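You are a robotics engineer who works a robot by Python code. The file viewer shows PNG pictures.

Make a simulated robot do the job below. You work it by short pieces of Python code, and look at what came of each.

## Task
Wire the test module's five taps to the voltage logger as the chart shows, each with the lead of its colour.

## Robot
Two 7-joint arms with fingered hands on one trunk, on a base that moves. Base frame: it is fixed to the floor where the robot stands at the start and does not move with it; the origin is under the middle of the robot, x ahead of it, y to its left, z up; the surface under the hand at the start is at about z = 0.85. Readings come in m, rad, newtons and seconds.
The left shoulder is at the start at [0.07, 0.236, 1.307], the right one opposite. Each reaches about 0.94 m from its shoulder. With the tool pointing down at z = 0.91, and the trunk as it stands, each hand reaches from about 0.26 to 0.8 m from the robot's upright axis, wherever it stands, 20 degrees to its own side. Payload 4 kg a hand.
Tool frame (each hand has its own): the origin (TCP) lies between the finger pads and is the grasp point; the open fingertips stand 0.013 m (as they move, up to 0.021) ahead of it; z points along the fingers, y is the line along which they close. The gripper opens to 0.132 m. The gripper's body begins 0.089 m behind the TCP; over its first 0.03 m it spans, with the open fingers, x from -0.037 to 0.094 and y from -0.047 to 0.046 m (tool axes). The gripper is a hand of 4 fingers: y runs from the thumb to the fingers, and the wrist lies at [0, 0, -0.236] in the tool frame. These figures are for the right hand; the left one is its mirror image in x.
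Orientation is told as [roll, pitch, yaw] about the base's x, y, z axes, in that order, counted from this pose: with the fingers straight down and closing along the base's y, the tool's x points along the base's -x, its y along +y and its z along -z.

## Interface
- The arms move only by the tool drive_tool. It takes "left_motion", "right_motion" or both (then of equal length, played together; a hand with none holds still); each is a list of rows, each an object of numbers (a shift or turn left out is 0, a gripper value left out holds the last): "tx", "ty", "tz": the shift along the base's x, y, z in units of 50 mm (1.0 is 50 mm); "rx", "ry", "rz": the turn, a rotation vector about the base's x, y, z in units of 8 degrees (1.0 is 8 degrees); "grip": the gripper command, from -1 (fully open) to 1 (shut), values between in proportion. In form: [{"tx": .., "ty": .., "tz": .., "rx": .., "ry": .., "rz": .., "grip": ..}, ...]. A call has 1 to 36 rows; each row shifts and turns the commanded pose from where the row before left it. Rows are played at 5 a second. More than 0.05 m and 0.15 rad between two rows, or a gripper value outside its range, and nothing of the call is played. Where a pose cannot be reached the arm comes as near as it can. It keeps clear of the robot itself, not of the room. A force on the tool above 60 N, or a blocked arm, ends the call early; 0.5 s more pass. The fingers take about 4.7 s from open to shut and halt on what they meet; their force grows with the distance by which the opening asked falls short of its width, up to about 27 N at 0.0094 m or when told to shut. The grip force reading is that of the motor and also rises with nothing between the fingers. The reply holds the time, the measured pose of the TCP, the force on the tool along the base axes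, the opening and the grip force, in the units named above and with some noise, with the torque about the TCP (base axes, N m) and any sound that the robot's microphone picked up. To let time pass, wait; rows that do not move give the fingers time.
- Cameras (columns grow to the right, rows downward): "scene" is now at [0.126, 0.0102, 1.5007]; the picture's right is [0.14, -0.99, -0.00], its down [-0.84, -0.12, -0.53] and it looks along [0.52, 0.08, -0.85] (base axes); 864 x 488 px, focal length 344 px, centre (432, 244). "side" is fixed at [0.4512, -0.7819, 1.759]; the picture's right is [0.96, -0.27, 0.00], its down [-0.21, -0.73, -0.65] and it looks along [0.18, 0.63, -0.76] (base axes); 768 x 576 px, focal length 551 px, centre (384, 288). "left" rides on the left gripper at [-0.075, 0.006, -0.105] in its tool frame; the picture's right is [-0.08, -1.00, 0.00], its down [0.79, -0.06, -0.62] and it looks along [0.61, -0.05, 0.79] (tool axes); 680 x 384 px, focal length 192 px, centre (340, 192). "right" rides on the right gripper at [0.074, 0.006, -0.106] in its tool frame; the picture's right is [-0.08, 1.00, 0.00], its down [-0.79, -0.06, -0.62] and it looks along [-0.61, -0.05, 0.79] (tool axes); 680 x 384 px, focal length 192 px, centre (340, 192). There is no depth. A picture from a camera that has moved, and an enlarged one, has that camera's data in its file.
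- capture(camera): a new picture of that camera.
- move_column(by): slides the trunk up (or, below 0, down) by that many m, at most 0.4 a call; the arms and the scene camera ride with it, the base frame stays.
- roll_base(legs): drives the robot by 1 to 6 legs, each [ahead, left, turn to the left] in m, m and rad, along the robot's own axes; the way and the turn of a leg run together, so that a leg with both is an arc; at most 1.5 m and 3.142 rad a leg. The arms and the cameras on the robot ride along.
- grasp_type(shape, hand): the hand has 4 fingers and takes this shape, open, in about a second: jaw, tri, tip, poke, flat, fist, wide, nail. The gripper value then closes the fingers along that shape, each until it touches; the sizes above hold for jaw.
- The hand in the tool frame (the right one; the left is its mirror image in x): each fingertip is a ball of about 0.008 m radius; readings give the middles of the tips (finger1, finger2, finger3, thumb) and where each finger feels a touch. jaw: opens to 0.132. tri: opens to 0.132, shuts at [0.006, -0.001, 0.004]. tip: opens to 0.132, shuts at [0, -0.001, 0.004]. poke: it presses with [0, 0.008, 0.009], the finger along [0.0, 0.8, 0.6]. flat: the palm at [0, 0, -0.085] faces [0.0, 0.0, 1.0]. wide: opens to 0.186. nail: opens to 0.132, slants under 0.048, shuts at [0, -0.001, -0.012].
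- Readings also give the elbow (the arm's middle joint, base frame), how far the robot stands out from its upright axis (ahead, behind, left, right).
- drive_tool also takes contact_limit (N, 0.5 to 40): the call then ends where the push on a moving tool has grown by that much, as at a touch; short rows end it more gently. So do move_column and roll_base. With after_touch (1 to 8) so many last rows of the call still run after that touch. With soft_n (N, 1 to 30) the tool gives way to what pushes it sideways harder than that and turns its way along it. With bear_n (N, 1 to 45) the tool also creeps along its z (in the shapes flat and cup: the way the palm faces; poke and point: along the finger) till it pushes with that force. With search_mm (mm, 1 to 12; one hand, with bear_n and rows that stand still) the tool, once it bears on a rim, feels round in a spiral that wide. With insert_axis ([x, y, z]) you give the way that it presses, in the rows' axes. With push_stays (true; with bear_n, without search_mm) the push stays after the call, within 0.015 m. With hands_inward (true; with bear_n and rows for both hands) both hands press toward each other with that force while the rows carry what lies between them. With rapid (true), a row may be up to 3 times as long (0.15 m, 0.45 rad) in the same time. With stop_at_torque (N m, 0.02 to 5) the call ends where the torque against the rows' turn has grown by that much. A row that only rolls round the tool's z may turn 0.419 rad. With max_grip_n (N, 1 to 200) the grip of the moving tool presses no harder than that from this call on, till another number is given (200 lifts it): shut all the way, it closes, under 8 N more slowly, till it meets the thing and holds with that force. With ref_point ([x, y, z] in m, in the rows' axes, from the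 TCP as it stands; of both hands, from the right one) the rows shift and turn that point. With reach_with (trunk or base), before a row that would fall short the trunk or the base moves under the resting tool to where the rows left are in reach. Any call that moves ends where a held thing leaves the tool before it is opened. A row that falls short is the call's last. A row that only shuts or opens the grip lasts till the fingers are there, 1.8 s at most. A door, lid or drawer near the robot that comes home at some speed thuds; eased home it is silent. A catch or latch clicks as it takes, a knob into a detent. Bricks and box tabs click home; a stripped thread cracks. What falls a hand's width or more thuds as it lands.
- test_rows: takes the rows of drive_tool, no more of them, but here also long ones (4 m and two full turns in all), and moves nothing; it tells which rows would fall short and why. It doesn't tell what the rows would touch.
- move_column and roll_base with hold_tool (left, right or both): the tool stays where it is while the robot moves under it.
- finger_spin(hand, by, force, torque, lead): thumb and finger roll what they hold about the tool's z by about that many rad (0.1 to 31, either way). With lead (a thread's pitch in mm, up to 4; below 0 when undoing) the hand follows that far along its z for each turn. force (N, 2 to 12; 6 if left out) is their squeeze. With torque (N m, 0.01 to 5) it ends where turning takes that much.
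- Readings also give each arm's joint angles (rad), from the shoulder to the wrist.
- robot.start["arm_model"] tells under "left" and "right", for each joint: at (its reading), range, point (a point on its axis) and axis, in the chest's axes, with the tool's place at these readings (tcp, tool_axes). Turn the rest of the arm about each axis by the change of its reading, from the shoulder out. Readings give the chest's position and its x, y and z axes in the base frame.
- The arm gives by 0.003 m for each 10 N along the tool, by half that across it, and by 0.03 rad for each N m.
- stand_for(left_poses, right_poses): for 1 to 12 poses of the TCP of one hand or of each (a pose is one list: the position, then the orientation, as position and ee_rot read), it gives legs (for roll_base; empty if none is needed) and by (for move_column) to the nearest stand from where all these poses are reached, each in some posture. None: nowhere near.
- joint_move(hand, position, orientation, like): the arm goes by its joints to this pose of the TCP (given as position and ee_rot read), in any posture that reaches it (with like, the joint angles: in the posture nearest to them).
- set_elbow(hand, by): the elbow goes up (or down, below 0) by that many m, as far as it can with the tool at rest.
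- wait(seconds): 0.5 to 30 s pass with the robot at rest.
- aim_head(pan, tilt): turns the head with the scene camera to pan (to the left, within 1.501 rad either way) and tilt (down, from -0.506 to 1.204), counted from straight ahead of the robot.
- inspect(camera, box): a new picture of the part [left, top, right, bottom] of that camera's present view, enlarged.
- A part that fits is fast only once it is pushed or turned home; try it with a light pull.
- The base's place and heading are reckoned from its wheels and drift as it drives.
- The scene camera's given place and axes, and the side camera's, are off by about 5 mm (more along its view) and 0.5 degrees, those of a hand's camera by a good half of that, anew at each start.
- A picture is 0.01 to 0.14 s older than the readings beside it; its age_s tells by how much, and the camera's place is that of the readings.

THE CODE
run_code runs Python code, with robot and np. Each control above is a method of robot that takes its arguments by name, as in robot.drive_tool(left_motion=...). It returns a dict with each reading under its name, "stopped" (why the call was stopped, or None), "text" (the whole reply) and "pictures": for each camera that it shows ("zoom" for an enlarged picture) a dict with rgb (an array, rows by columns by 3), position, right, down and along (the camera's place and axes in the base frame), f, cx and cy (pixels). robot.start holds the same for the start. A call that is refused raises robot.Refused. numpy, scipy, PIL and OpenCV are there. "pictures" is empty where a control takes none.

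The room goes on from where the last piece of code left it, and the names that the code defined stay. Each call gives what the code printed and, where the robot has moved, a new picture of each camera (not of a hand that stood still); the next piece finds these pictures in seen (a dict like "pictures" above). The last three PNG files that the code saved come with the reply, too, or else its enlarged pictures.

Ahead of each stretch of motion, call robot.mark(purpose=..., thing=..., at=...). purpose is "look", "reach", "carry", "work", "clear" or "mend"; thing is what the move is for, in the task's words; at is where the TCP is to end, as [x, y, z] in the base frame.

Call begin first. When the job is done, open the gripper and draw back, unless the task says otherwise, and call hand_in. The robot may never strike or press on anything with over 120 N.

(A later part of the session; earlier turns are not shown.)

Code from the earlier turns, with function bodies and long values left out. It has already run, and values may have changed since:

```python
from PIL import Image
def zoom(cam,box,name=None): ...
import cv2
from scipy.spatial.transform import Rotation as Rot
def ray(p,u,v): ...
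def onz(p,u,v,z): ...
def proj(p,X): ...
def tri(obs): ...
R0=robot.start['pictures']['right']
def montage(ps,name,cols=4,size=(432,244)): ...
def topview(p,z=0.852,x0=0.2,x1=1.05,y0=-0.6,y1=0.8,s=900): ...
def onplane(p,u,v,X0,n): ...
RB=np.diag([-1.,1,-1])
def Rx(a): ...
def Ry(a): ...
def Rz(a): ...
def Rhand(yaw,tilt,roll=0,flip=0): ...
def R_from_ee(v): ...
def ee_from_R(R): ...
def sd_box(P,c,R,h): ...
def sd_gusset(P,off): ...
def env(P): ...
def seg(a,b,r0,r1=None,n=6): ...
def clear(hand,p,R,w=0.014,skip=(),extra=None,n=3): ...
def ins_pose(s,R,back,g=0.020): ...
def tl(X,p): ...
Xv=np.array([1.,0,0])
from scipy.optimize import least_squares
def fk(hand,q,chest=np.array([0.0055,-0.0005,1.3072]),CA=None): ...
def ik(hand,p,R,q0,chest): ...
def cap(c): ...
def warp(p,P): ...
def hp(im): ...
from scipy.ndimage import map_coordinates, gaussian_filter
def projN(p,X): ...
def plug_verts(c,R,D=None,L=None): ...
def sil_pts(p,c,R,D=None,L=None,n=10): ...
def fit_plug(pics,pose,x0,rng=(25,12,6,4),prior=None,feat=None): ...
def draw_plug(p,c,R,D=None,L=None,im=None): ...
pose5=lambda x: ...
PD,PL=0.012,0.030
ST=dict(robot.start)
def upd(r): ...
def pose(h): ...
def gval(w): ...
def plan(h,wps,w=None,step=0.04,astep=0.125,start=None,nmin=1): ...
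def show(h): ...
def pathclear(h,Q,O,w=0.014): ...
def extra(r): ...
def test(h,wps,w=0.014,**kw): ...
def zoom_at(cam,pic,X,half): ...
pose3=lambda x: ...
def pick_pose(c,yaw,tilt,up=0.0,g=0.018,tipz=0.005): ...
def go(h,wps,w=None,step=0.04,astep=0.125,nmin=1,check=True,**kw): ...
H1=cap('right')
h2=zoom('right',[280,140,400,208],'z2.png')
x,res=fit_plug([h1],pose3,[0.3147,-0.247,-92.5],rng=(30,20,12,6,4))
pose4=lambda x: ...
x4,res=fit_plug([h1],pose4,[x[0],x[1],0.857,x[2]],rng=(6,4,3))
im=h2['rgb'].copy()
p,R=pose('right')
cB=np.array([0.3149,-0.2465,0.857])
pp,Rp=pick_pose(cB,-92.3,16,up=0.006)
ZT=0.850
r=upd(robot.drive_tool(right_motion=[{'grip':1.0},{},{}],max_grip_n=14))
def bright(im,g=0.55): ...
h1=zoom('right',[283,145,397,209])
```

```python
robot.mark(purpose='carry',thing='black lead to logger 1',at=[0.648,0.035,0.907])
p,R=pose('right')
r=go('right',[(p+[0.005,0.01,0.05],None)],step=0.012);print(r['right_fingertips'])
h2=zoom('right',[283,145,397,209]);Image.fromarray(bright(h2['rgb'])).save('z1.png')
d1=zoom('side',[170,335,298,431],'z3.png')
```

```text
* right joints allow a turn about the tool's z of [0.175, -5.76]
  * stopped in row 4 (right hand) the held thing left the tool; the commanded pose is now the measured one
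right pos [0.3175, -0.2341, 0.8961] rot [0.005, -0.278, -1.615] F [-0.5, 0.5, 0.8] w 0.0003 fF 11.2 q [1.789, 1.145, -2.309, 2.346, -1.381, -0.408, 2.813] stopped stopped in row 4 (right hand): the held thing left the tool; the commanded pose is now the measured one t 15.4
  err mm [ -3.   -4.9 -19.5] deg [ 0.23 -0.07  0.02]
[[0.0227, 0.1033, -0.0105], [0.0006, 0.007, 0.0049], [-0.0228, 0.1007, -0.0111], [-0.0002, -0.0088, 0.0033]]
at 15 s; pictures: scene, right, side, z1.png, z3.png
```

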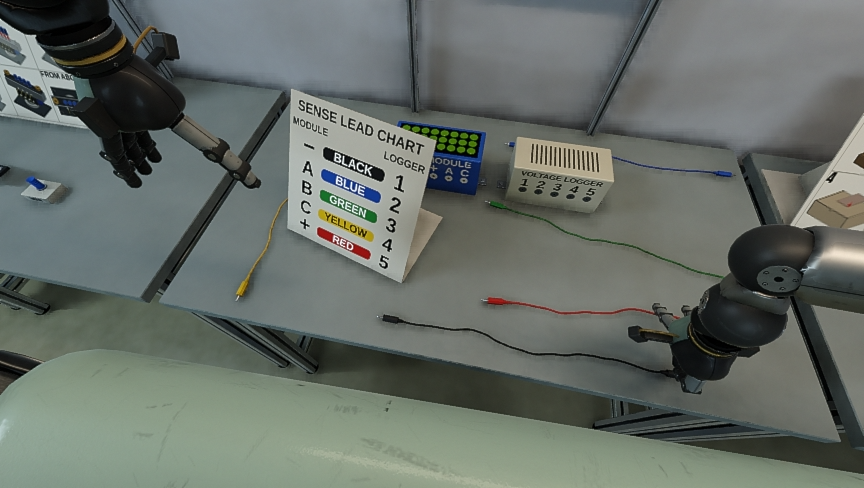

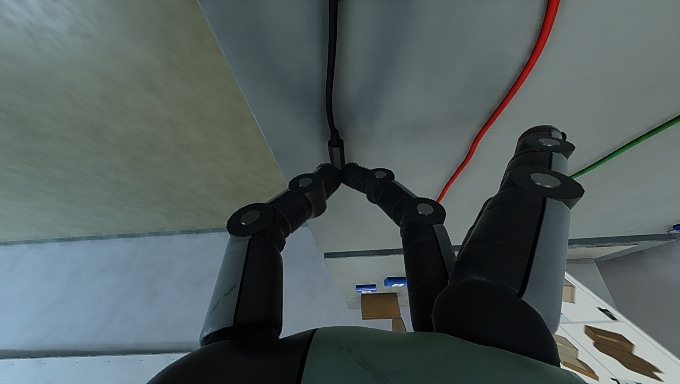

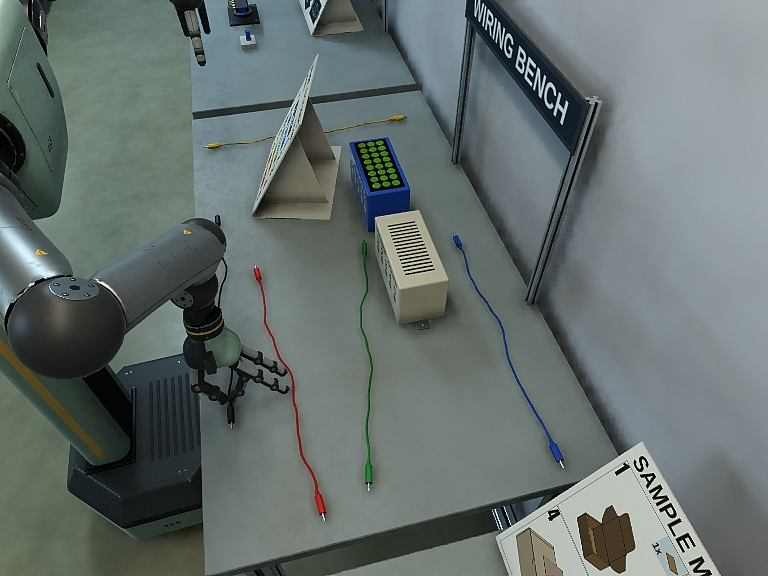

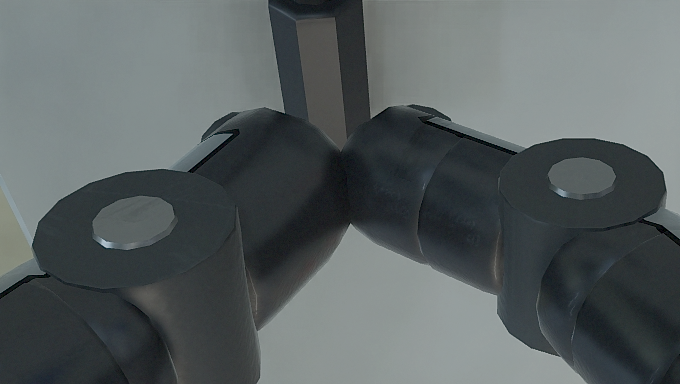

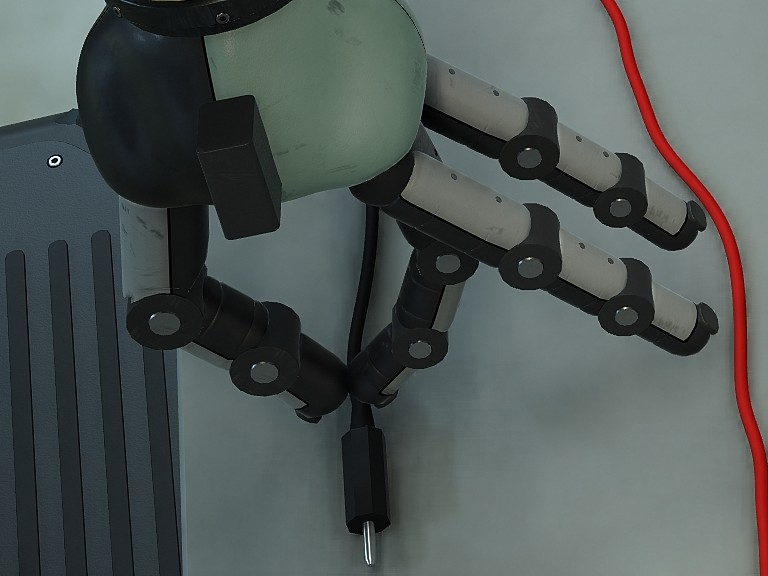

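```python
robot.mark(purpose='mend',thing='black lead, first plug',at=[0.316,-0.243,0.855])
r=upd(robot.grasp_type(shape='nail',hand='right'));print(r['right_fingertips'],r['right_gripper_width'])
r=upd(robot.drive_tool(right_motion=[{'grip':gval(0.022)}]*2+[{}]*4));show('right');print(r['right_fingertips'])
d1=zoom('side',[170,335,298,431],'z3.png')
```

```text
[[0.0235, 0.1024, -0.0117], [-0.0006, 0.0712, 0.0061], [-0.0222, 0.1027, -0.0129], [0.0, -0.069, 0.0057]] 0.131
right pos [0.3176, -0.2343, 0.8962] rot [0.004, -0.28, -1.615] F [-0.5, 0.5, 0.7] w 0.0215 fF 0.1 q [1.789, 1.145, -2.307, 2.346, -1.382, -0.407, 2.815] stopped None t 20.0
[[0.0233, 0.0948, -0.0063], [-0.0002, 0.0191, -0.0113], [-0.0226, 0.1022, -0.0124], [0.0002, -0.0211, -0.0124]]
at 20 s; pictures: scene, right, side, z3.png
```

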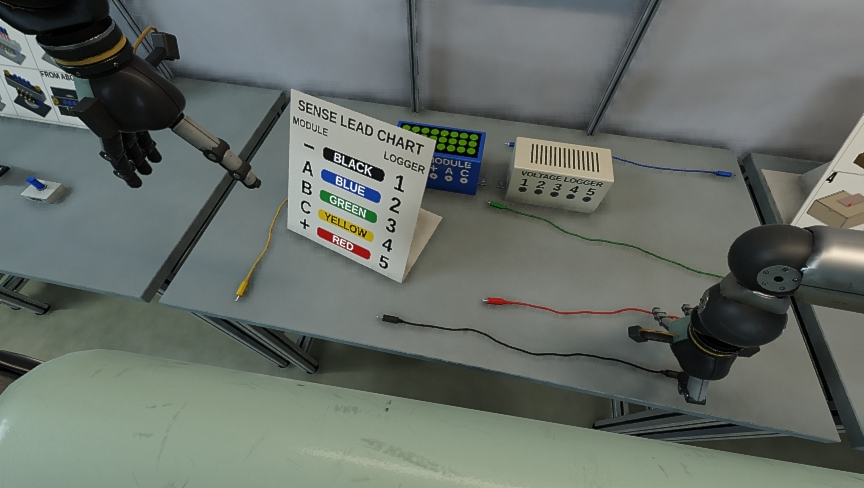

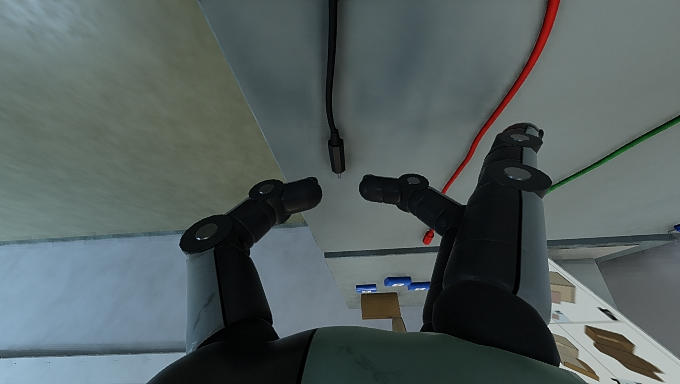

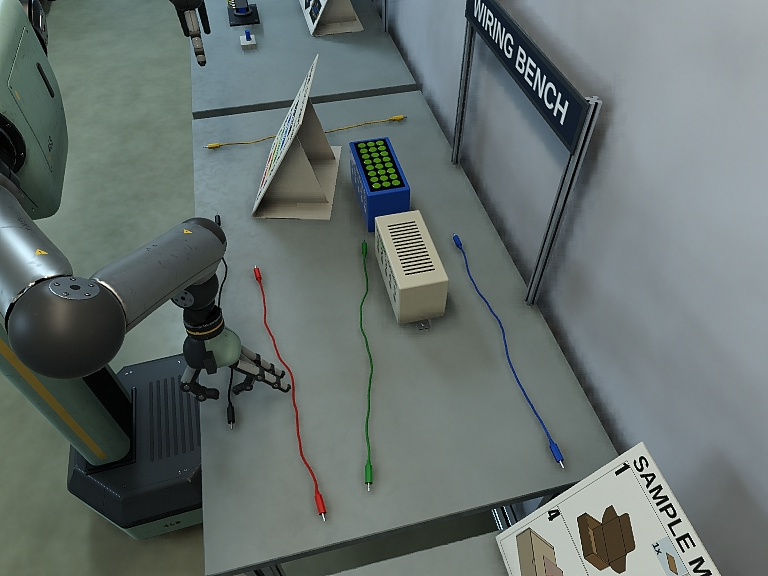

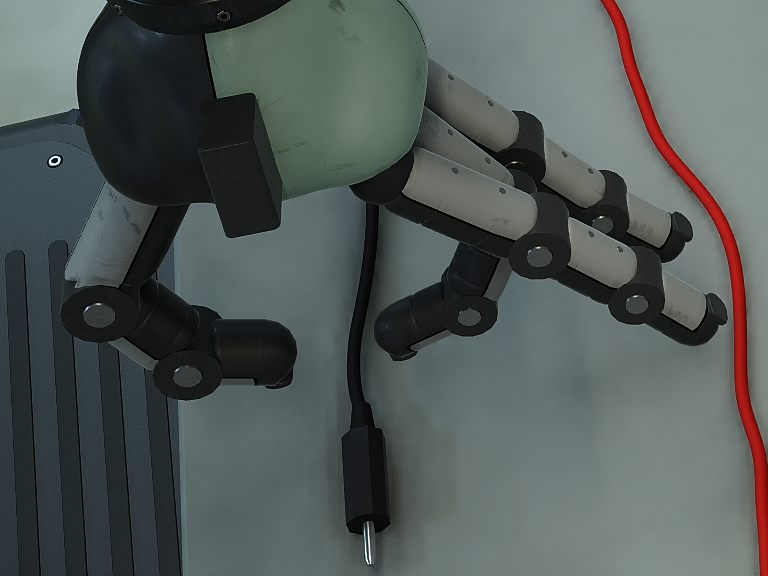

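```python
d1=zoom('side',[185,370,260,426]);Image.fromarray(bright(d1['rgb'],0.45)).save('z1.png')
h2=zoom('right',[283,155,397,219]);Image.fromarray(bright(h2['rgb'],0.45)).save('z2.png')
s1=zoom('scene',[640,350,740,406]);Image.fromarray(bright(s1['rgb'],0.45)).save('z3.png')
for i in range(4):
    r=robot.capture(camera='right');print({k:v for k,v in r.items() if k in('time_s','right_fingertips')})
```

```text
{}
{}
{}
{}
at 20 s; pictures: z1.png, z2.png, z3.png
```

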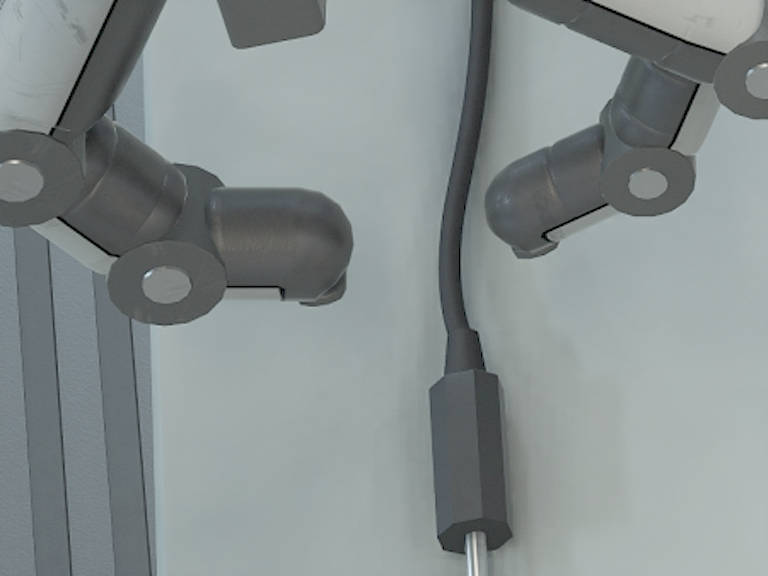

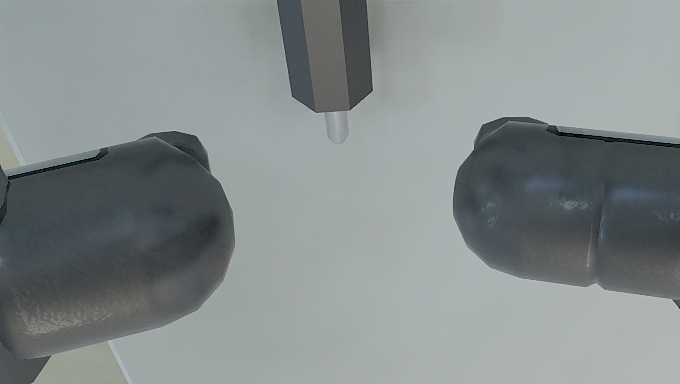

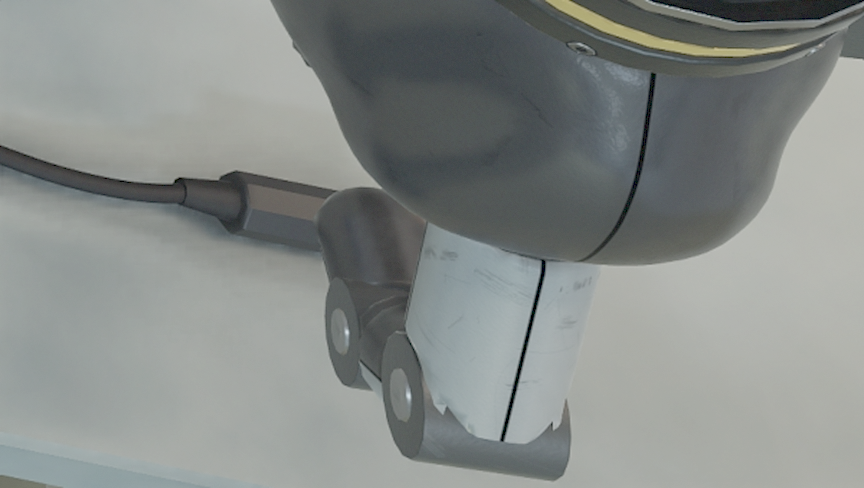

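```python
H1=cap('right');h1=zoom_at('right',H1,cB,56)
x4,res=fit_plug([h1],pose4,[cB[0],cB[1],0.857,-92.3],rng=(30,20,12,6,4,3));print(x4,res)
x,res=fit_plug([h1],pose3,[x4[0],x4[1],x4[3]],rng=(20,12,6,4));print(x,res)
def nail_pose(c,yaw,up=0.004,g=0.023):
    R=Rhand(yaw,0);return np.array([c[0],c[1],ZT-0.001+up])-Rz(yaw)[:,0]*(g-0.015),R
pp,Rp=nail_pose(x,x[2],up=0.005)
r=go('right',[(pp+[0,0,0.02],Rp),(pp,Rp)],step=0.012);print(r['right_fingertips'])
h2=zoom('right',[283,155,397,219]);Image.fromarray(bright(h2['rgb'],0.45)).save('z2.png')
d1=zoom('side',[170,360,298,456]);Image.fromarray(bright(d1['rgb'],0.6)).save('z1.png')
```

```text
[  0.3151  -0.2444   0.8581 -92.5872] 0.4855394130320365
[  0.3148  -0.2466 -92.2701] 0.9914920550767216
  * right joints allow a turn about the tool's z of [0.698, -5.236]
right pos [0.3155, -0.2387, 0.8515] rot [0.002, -0.002, -1.606] F [0.2, 0.5, -0.4] w 0.0215 fF 0.2 q [1.655, 1.454, -2.215, 2.215, -1.098, -0.321, 2.297] stopped None t 21.7
  err mm [ 0.4 -0.1 -2.5] deg [-0.12 -0.11  0.25]
[[0.0233, 0.0948, -0.0063], [-0.0002, 0.0191, -0.0113], [-0.0226, 0.1022, -0.0124], [0.0002, -0.0211, -0.0124]]
at 22 s; pictures: scene, right, side, z2.png, z1.png
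```

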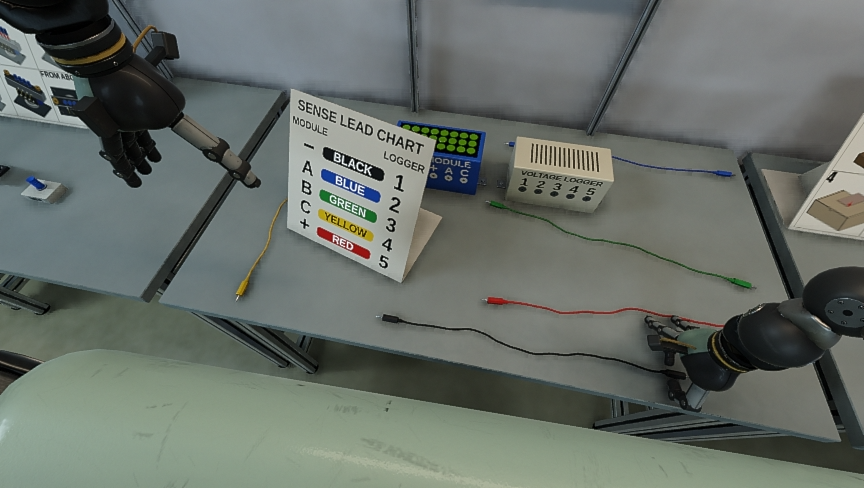

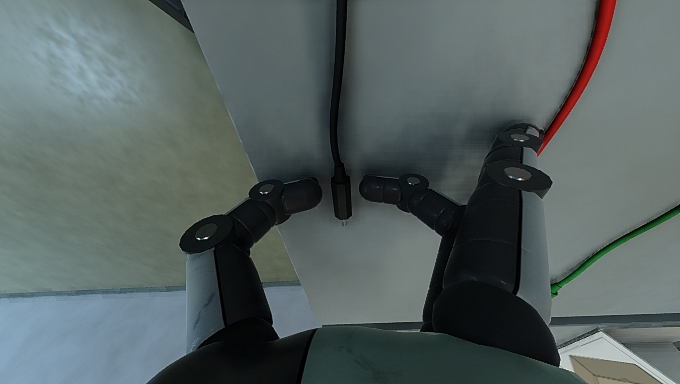

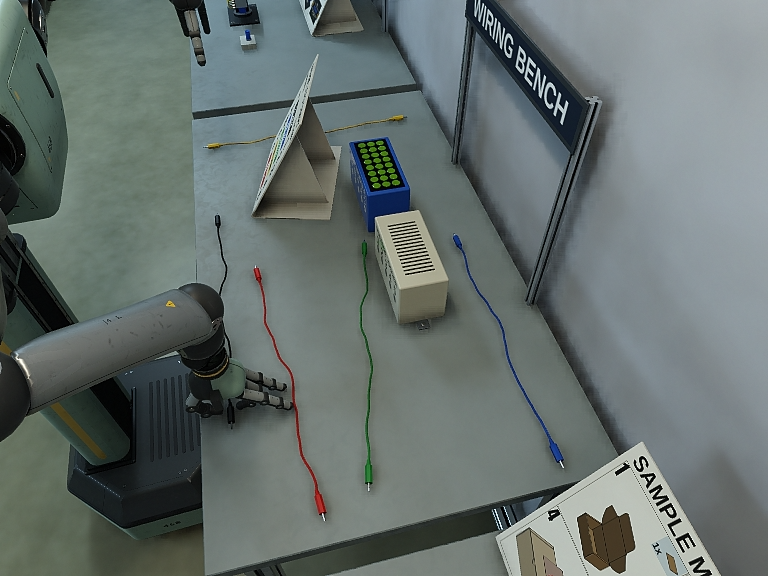

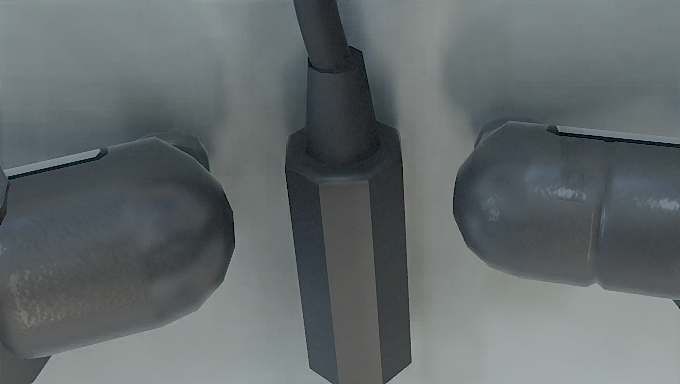

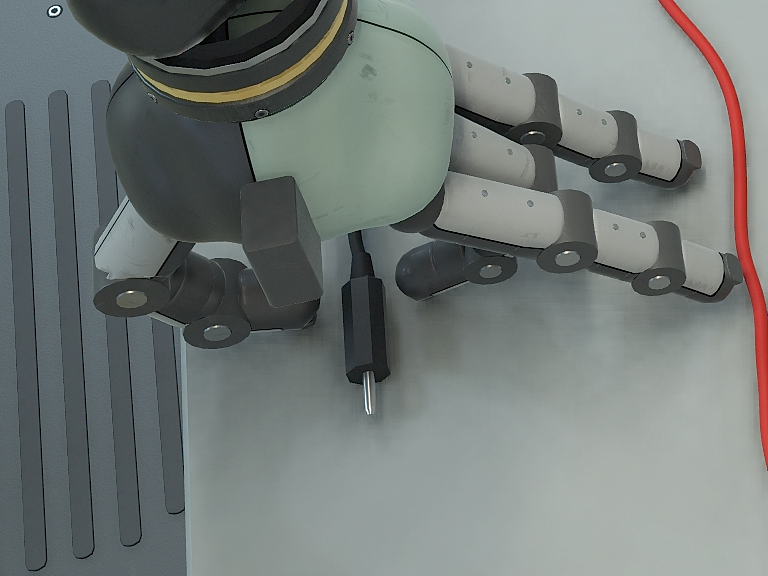

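```python
r=upd(robot.drive_tool(right_motion=[{}]*6,bear_n=3));show('right');extra(r);print(r['right_fingertips'])
r=upd(robot.drive_tool(right_motion=[{'grip':1.0}]+[{}]*4,bear_n=3,max_grip_n=5));show('right');extra(r);print(r['right_fingertips'])
h2=zoom('right',[283,165,397,229]);Image.fromarray(bright(h2['rgb'],0.45)).save('z2.png')
d1=zoom('side',[170,360,298,456]);Image.fromarray(bright(d1['rgb'],0.5)).save('z1.png')
s1=zoom('scene',[630,345,730,401]);Image.fromarray(bright(s1['rgb'],0.45)).save('z3.png')
```

```text
right pos [0.3154, -0.238, 0.8459] rot [0.003, -0.002, -1.609] F [0.5, -0.5, 1.6] w 0.0221 fF 0.1 q [1.641, 1.445, -2.218, 2.204, -1.08, -0.326, 2.292] stopped None t 23.4
  * left_mean force [0.17, -0.25, -0.18]
  * right_mean force [0.24, 0.04, 0.27]
  * right_touch [None, [0.0012, 0.0162, -0.0037], None, [0.0003, -0.0214, -0.0023]]
  * right joints allow a turn about the tool's z of [0.698, -5.236]
[[0.0233, 0.1012, -0.011], [-0.0002, 0.0191, -0.0113], [-0.0226, 0.1022, -0.0124], [0.0003, -0.0209, -0.0136]]
right pos [0.317, -0.2371, 0.8484] rot [0.02, -0.001, -1.61] F [3.1, -0.7, 4.0] w 0.007 fF 4.8 q [1.641, 1.456, -2.217, 2.21, -1.072, -0.339, 2.283] stopped None t 25.3
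  * left_mean force [-0.14, 0.12, -0.09]
  * right_mean force [1.99, -0.24, 3.65]
  * right_touch [[0.0228, 0.097, -0.0007], [-0.0004, 0.0051, -0.011], [-0.0229, 0.096, 0.0004], [0.0006, -0.0076, -0.0109]]
  * right joints allow a turn about the tool's z of [0.698, -5.236]
[[0.0231, 0.0967, -0.0063], [-0.0001, 0.011, -0.0117], [-0.023, 0.0959, -0.0065], [0.0001, -0.0155, -0.0123]]
at 25 s; pictures: scene, right, side, z2.png, z1.png, z3.png
```

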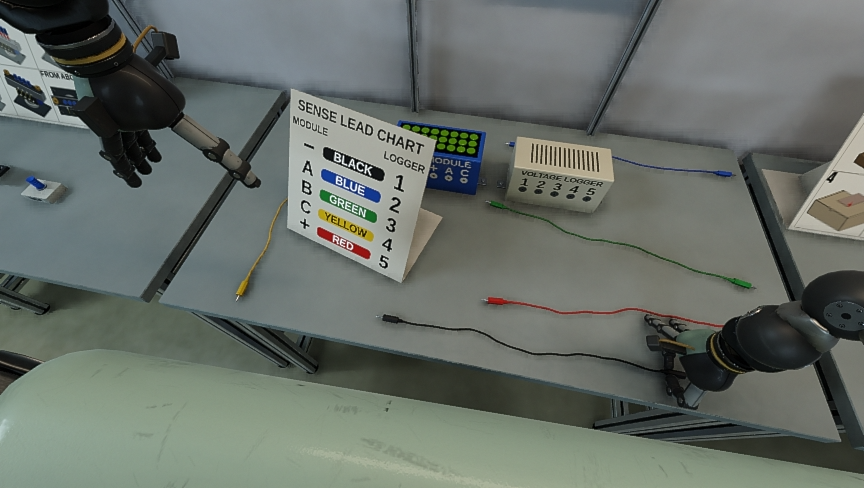

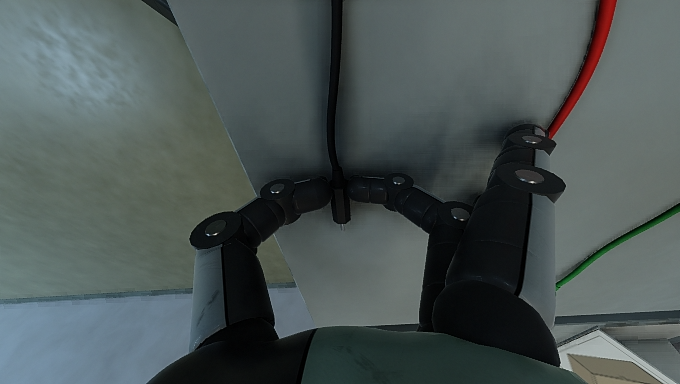

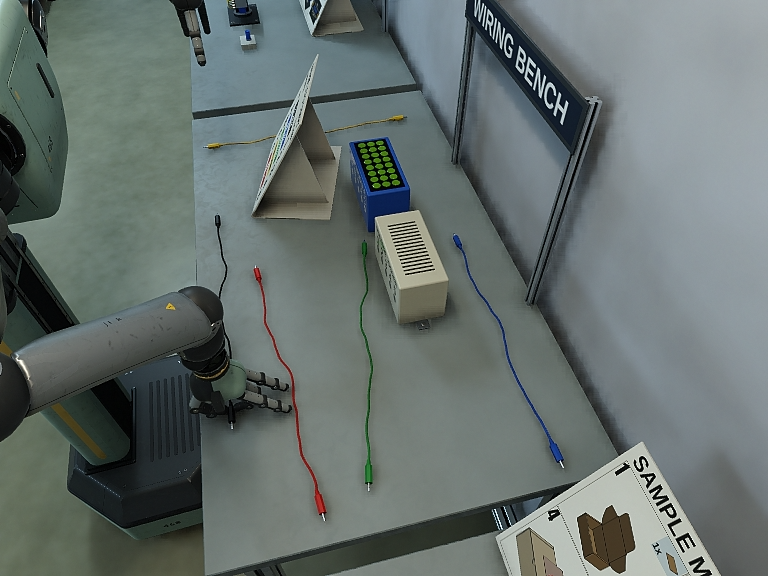

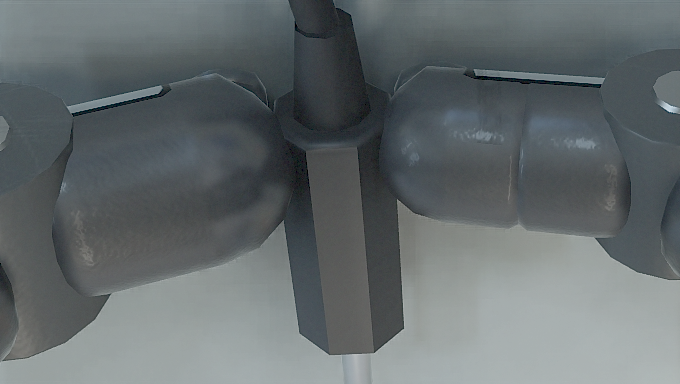

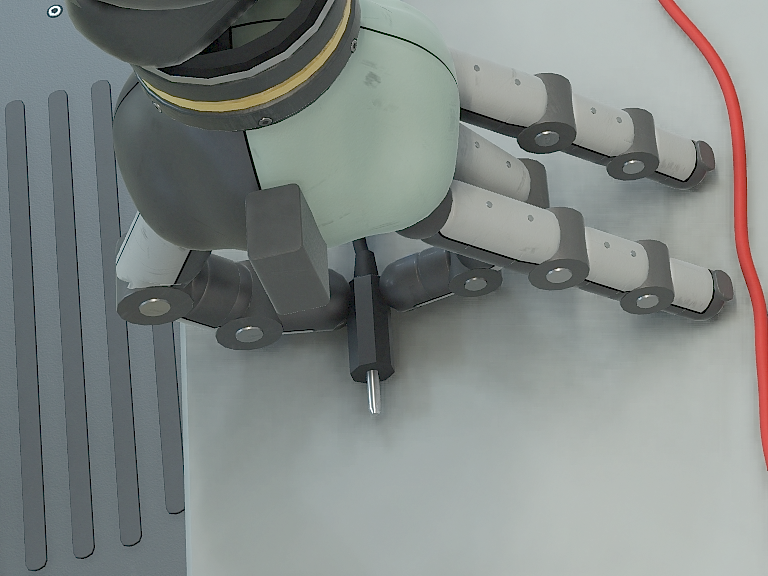

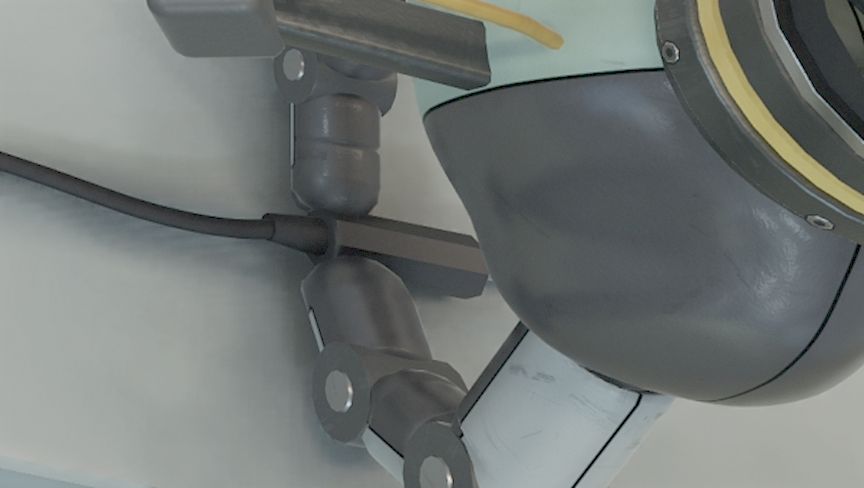

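```python
ZT=0.8492
robot.mark(purpose='carry',thing='black lead to logger 1',at=[0.64,0.04,0.893])
r=upd(robot.drive_tool(right_motion=[{'tz':0.16}]*6));show('right');extra(r);print(r['right_fingertips'])
h2=zoom('right',[283,170,397,234]);Image.fromarray(bright(h2['rgb'],0.45)).save('z2.png')
d1=zoom('side',[170,340,298,436]);Image.fromarray(bright(d1['rgb'],0.5)).save('z1.png')
s1=zoom('scene',[650,340,750,396]);Image.fromarray(bright(s1['rgb'],0.45)).save('z3.png')
```

```text
right pos [0.3136, -0.2397, 0.8935] rot [0.0, 0.002, -1.606] F [0.5, -0.5, -0.2] w 0.007 fF 5.1 q [1.721, 1.522, -2.122, 2.286, -1.255, -0.253, 2.339] stopped None t 26.9
  * right_touch [None, [0.0004, 0.0044, -0.0113], None, [-0.0002, -0.0071, -0.0118]]
  * right joints allow a turn about the tool's z of [0.524, -5.236]
[[0.0231, 0.0883, -0.001], [-0.0001, 0.011, -0.0117], [-0.0233, 0.0926, -0.0021], [0.0001, -0.0155, -0.0123]]
at 27 s; pictures: scene, right, side, z2.png, z1.png, z3.png
```

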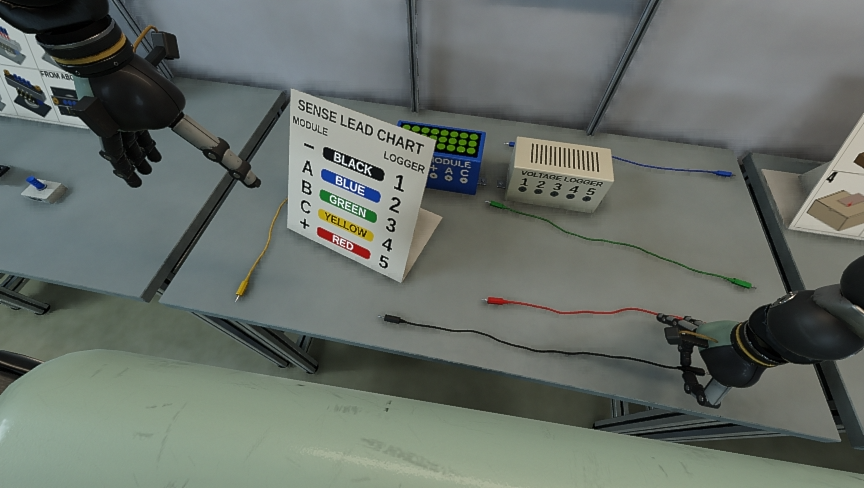

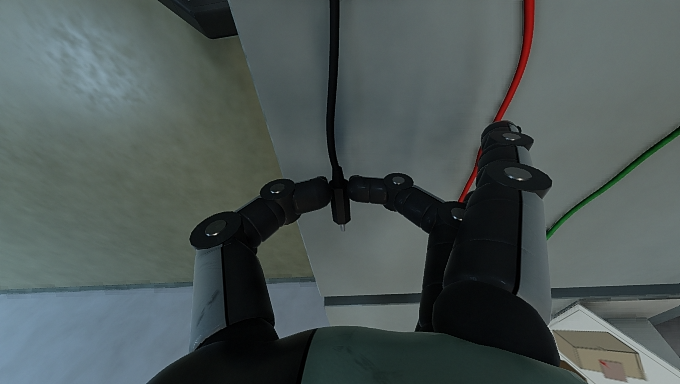

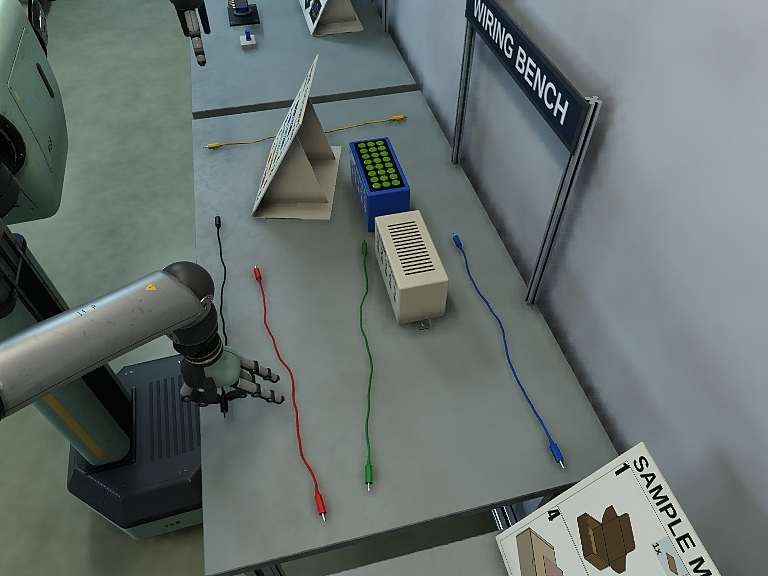

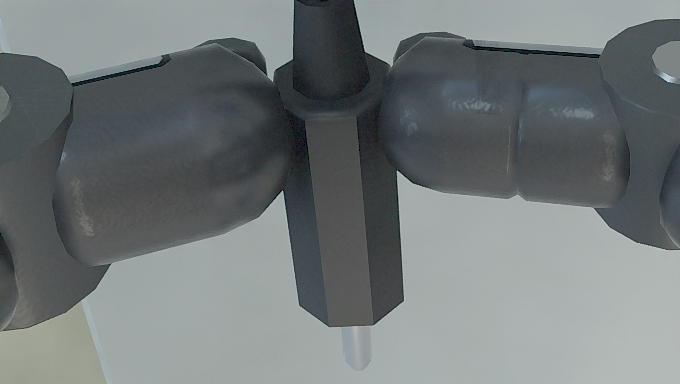

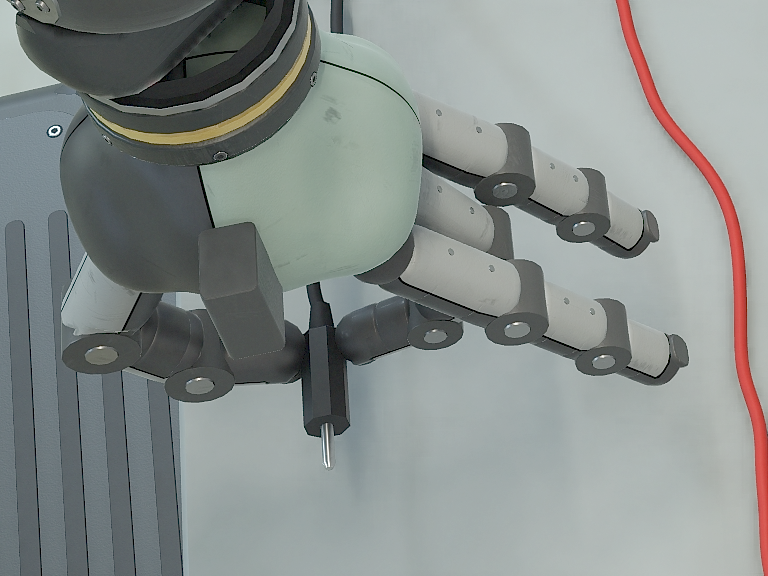

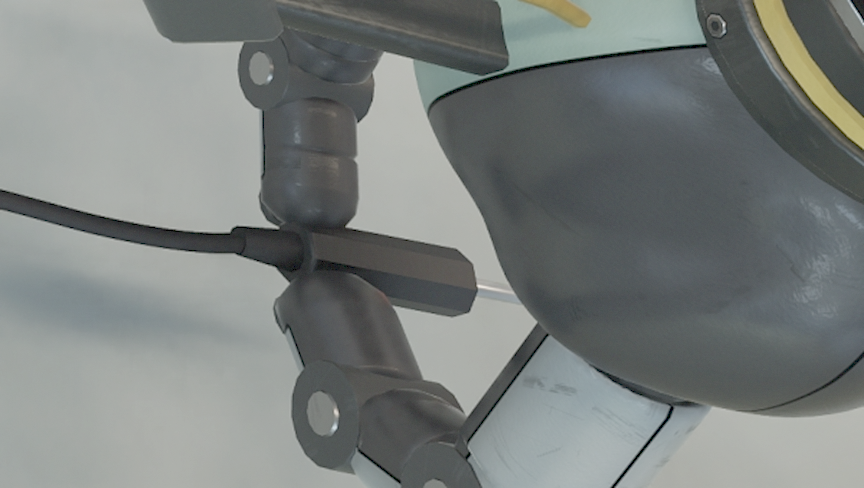

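```python
def cam_local(p):
    q=dict(p);q.update(position=np.zeros(3),right=np.array([1.,0,0]),down=np.array([0,1.,0]),along=np.array([0,0,1.]));return q
def camR(p): 
    M=np.stack([p['right'],p['down'],p['along']],1);U,_,V=np.linalg.svd(M);return U@V
# nominal camera in tool frame
_p,_R=np.array(robot.start['right_position']),R_from_ee(robot.start['right_ee_rot'])
print(_R.T@(R0['position']-_p),_R.T@camR(R0))
p,R=pose('right');print(R.T@(h2['position']-p),R.T@camR(h2))
CT={'right':(np.array([0.0741,0.0058,-0.1058]),Rot.from_matrix([_R.T@camR(R0),R.T@camR(h2)]).mean().as_matrix())}
def cam_tool(p,h='right'):
    t,C=CT[h];q=dict(p);q.update(position=t,right=C[:,0],down=C[:,1],along=C[:,2]);return q
EDG=[(i,(i+1)%8,('f',i)) for i in range(8)]+[(8+i,8+(i+1)%8,('b',i)) for i in range(8)]+[(i,i+8,((i-1)%8,i)) for i in range(8)]
def vis_pts(p,c,R,occ):
    V=plug_verts(np.zeros(3),np.eye(3));o=R.T@(p['position']-c)
    def front(f):
        if f=='f': return o[0]>PL/2
        if f=='b': return o[0]<-PL/2
        a=np.radians(45*(f+1));return o[1]*np.cos(a)+o[2]*np.sin(a)>PD/2+0.004
    P=[];T=[]
    for a,b,fs in EDG:
        if front(fs[0]) or front(fs[1]):
            n=24 if b-a==8 else 8
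            for s in (np.arange(n)+1)/(n+1): P.append(V[a]*(1-s)+V[b]*s);T.append((V[b]-V[a])/np.linalg.norm(V[b]-V[a]))
    sd=np.cross([1,0,0],o);sd/=np.linalg.norm(sd)
    for s in(-1,1):
        for xx in np.linspace(0.016,0.0255,12): P.append(np.array([xx,0,0])+s*0.002*sd);T.append(np.array([1.,0,0]))
    P=np.array(P);T=np.array(T);ok=np.ones(len(P),bool)
    sph=[(R.T@(np.array(s[:3])-c),s[3]) for s in occ]+[(np.array([xx,0,0]),rr) for xx,rr in[(-0.018,0.004),(-0.021,0.004),(-0.024,0.0035),(-0.028,0.003),(-0.032,0.003)]]
    D=o-P;D/=np.linalg.norm(D,axis=1)[:,None]
    for s,rr in sph:
        t=np.maximum(((s-P)*D).sum(1),0);ok&=np.linalg.norm(P+D*t[:,None]-s,axis=1)>rr
    if o[0]<0:
        pin=P[:,0]>0.0155;t=(PL/2-P[:,0])/D[:,0];Q=P+D*t[:,None];ok&=~(pin&(np.hypot(Q[:,1],Q[:,2])<0.0068))
    return P[ok],T[ok]
def fit_edges(pics,posef,x0,occ=(),rng=(14,8,5,3,2),prior=None,gam=0.5):
    x=np.array(x0,float);ims=[gaussian_filter(p['rgb'].astype(float)**gam,(1.0,1.0,0)) for p in pics]
    for rg in rng:
        obs=[]
        for p,im in zip(pics,ims):
            c,R=posef(x);P,T=vis_pts(p,c,R,occ);U=projN(p,P@R.T+c);t=projN(p,(P+T*1e-3)@R.T+c)-U;t/=np.linalg.norm(t,axis=1)[:,None];N=np.stack([t[:,1],-t[:,0]],1)
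            ts=np.arange(-rg,rg+.1,.25);Q=U[:,None]+N[:,None]*ts[None,:,None]
            prof=sum(np.stack([map_coordinates(im[...,k],[Q[...,1]-.5+d*t[:,1:2],Q[...,0]-.5+d*t[:,0:1]],order=3,mode='nearest',prefilter=False) for k in range(3)],-1) for d in(-2,0,2))
            g=np.linalg.norm(np.gradient(prof,axis=1),axis=2);j=g.argmax(1)
            ok=(g.max(1)>0.2*np.median(g.max(1)))&(j>0)&(j<len(ts)-1)&(U[:,0]>2)&(U[:,1]>2)&(U[:,0]<im.shape[1]-2)&(U[:,1]<im.shape[0]-2)
            obs.append((p,P[ok],N[ok],Q[np.arange(len(j)),j][ok]))
        def f(x):
            c,R=posef(x);r=[((projN(p,P@R.T+c)-E)*N).sum(1) for p,P,N,E in obs]
            if prior: r.append(prior(x))
            return np.concatenate(r)
        so=least_squares(f,x,loss='cauchy',f_scale=max(0.7,rg/4),x_scale='jac');x=so.x
    return x,float(np.median(np.abs(so.fun))),len(so.fun)
def draw_pts(p,c,R,occ=(),g=0.5):
    im=bright(p['rgb'],g);P,T=vis_pts(p,c,R,occ)
    for u in projN(p,P@R.T+c): cv2.circle(im,(int(u[0]),int(u[1])),1,(255,0,255),-1)
    u=projN(p,c+R[:,0]*0.029)[0];cv2.drawMarker(im,(int(u[0]),int(u[1])),(0,255,255),0,10)
    return im
def tips_occ(h):
    f=np.array(ST[h+'_fingertips']);return seg(f[1],f[1]+[0,0.02,-0.005],0.0095,n=5)+seg(f[3],f[3]+[0,-0.02,-0.005],0.0115,n=5)
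pose6=lambda x:(np.array(x[:3]),RB@Rz(x[3])@Ry(x[4])@Rx(x[5]))
HB=[283,171,397,235]
def inhand(x0=None,box=None,name='z1.png'):
    z=cam_tool(zoom('right',box or [275,168,405,241]));occ=tips_occ('right');best=None
    for dx in ([0] if x0 is not None else [-0.004,-0.002,0,0.002,0.004]):
        xs=np.array(x0 if x0 is not None else [-0.009+dx,-0.001,-0.011,0,0,0],float)
        x,_,_=fit_edges([z],lambda y:pose6(np.r_[y[:2],xs[2],y[2],xs[4:]]),[xs[0],xs[1],xs[3]],occ,rng=(16,10))
        x,res,n=fit_edges([z],pose6,np.r_[x[:2],xs[2],x[2],xs[4:]],occ,rng=(10,6,4,2,2))
        if best is None or res/n<best[1]/best[2]: best=(x,res,n)
    x=best[0];c,R=pose6(x);Image.fromarray(draw_pts(z,c,R,occ)).save(name)
    print('inhand c mm',(x[:3]*1000).round(1),'yaw,pitch,roll',x[3:].round(1),'res',round(best[1],2),best[2],'tip',((c+R[:,0]*0.029)*1000).round(1))
    return x
XH=inhand();XH=inhand(XH)
H=cam_tool(cap('right'))
for uv in [(214,229),(278,187),(459,213),(399,180)]: print(onplane(H,*uv,np.array([0.011,0,0]),Xv))
```

```text
[ 0.0741  0.0076 -0.1046] [[-0.0764 -0.7866 -0.6127]
 [ 0.9971 -0.0606 -0.0465]
 [-0.0006 -0.6144  0.789 ]]
[ 0.075   0.0055 -0.1056] [[-0.0793 -0.785  -0.6143]
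 [ 0.9969 -0.0627 -0.0486]
 [-0.0003 -0.6163  0.7875]]
inhand c mm [-13.1  -0.2 -12.6] yaw,pitch,roll [-0.2  0.   0.9] res 0.01 69 tip [-42.1  -0.3 -12.6]
inhand c mm [-13.6  -0.2 -12.6] yaw,pitch,roll [-0.4  2.5  0.8] res 0.05 70 tip [-42.6  -0.4 -11.3]
[ 0.011  -0.0574 -0.0466]
[ 0.011  -0.0351 -0.0164]
[ 0.011   0.0534 -0.045 ]
[ 0.011   0.034  -0.0171]
at 27 s; pictures: z1.png
```

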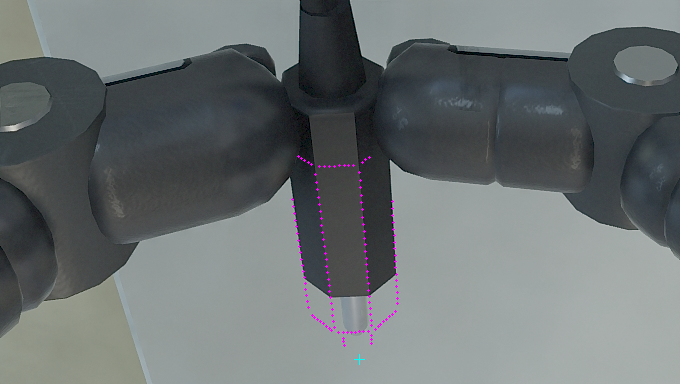

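```python
def init_from(z,rear,front):
    # middle of rear and front edge of the top flat
    def f(x):
        c,R=pose6(np.r_[x,0,0]);U=projN(z,np.array([[-0.015,0,0.006],[0.015,0,0.006]])@R.T+c)
        return (U-np.array([rear,front])).ravel()
    return np.r_[least_squares(f,[-0.009,0,-0.011,0],x_scale='jac').x,0,0]
def refine(z,x0,name='z1.png',rng=(6,4,3,2,2)):
    occ=tips_occ('right');x,res,n=fit_edges([z],pose6,x0,occ,rng=rng);c,R=pose6(x);Image.fromarray(draw_pts(z,c,R,occ)).save(name)
    print('inhand c mm',(x[:3]*1000).round(1),'yaw,pitch,roll',x[3:].round(1),'res',round(res,2),n,'tip',((c+R[:,0]*0.029)*1000).round(1));return x
z=cam_tool(h2);x0=init_from(z,(331,116),(350.5,325));print(x0)
XH=refine(z,x0)
z=cam_tool(zoom('right',HB));XH=refine(z,XH,'z2.png')
```

```text
[-0.0083 -0.0004 -0.0105 -0.4879  0.      0.    ]
inhand c mm [ -7.   -0.2 -12.3] yaw,pitch,roll [-0.4  1.7  1. ] res 0.25 120 tip [-36.   -0.4 -11.4]
inhand c mm [ -7.3  -0.3 -11.9] yaw,pitch,roll [-0.2  1.1  0.6] res 0.25 121 tip [-36.3  -0.4 -11.3]
at 27 s; pictures: z1.png, z2.png
```

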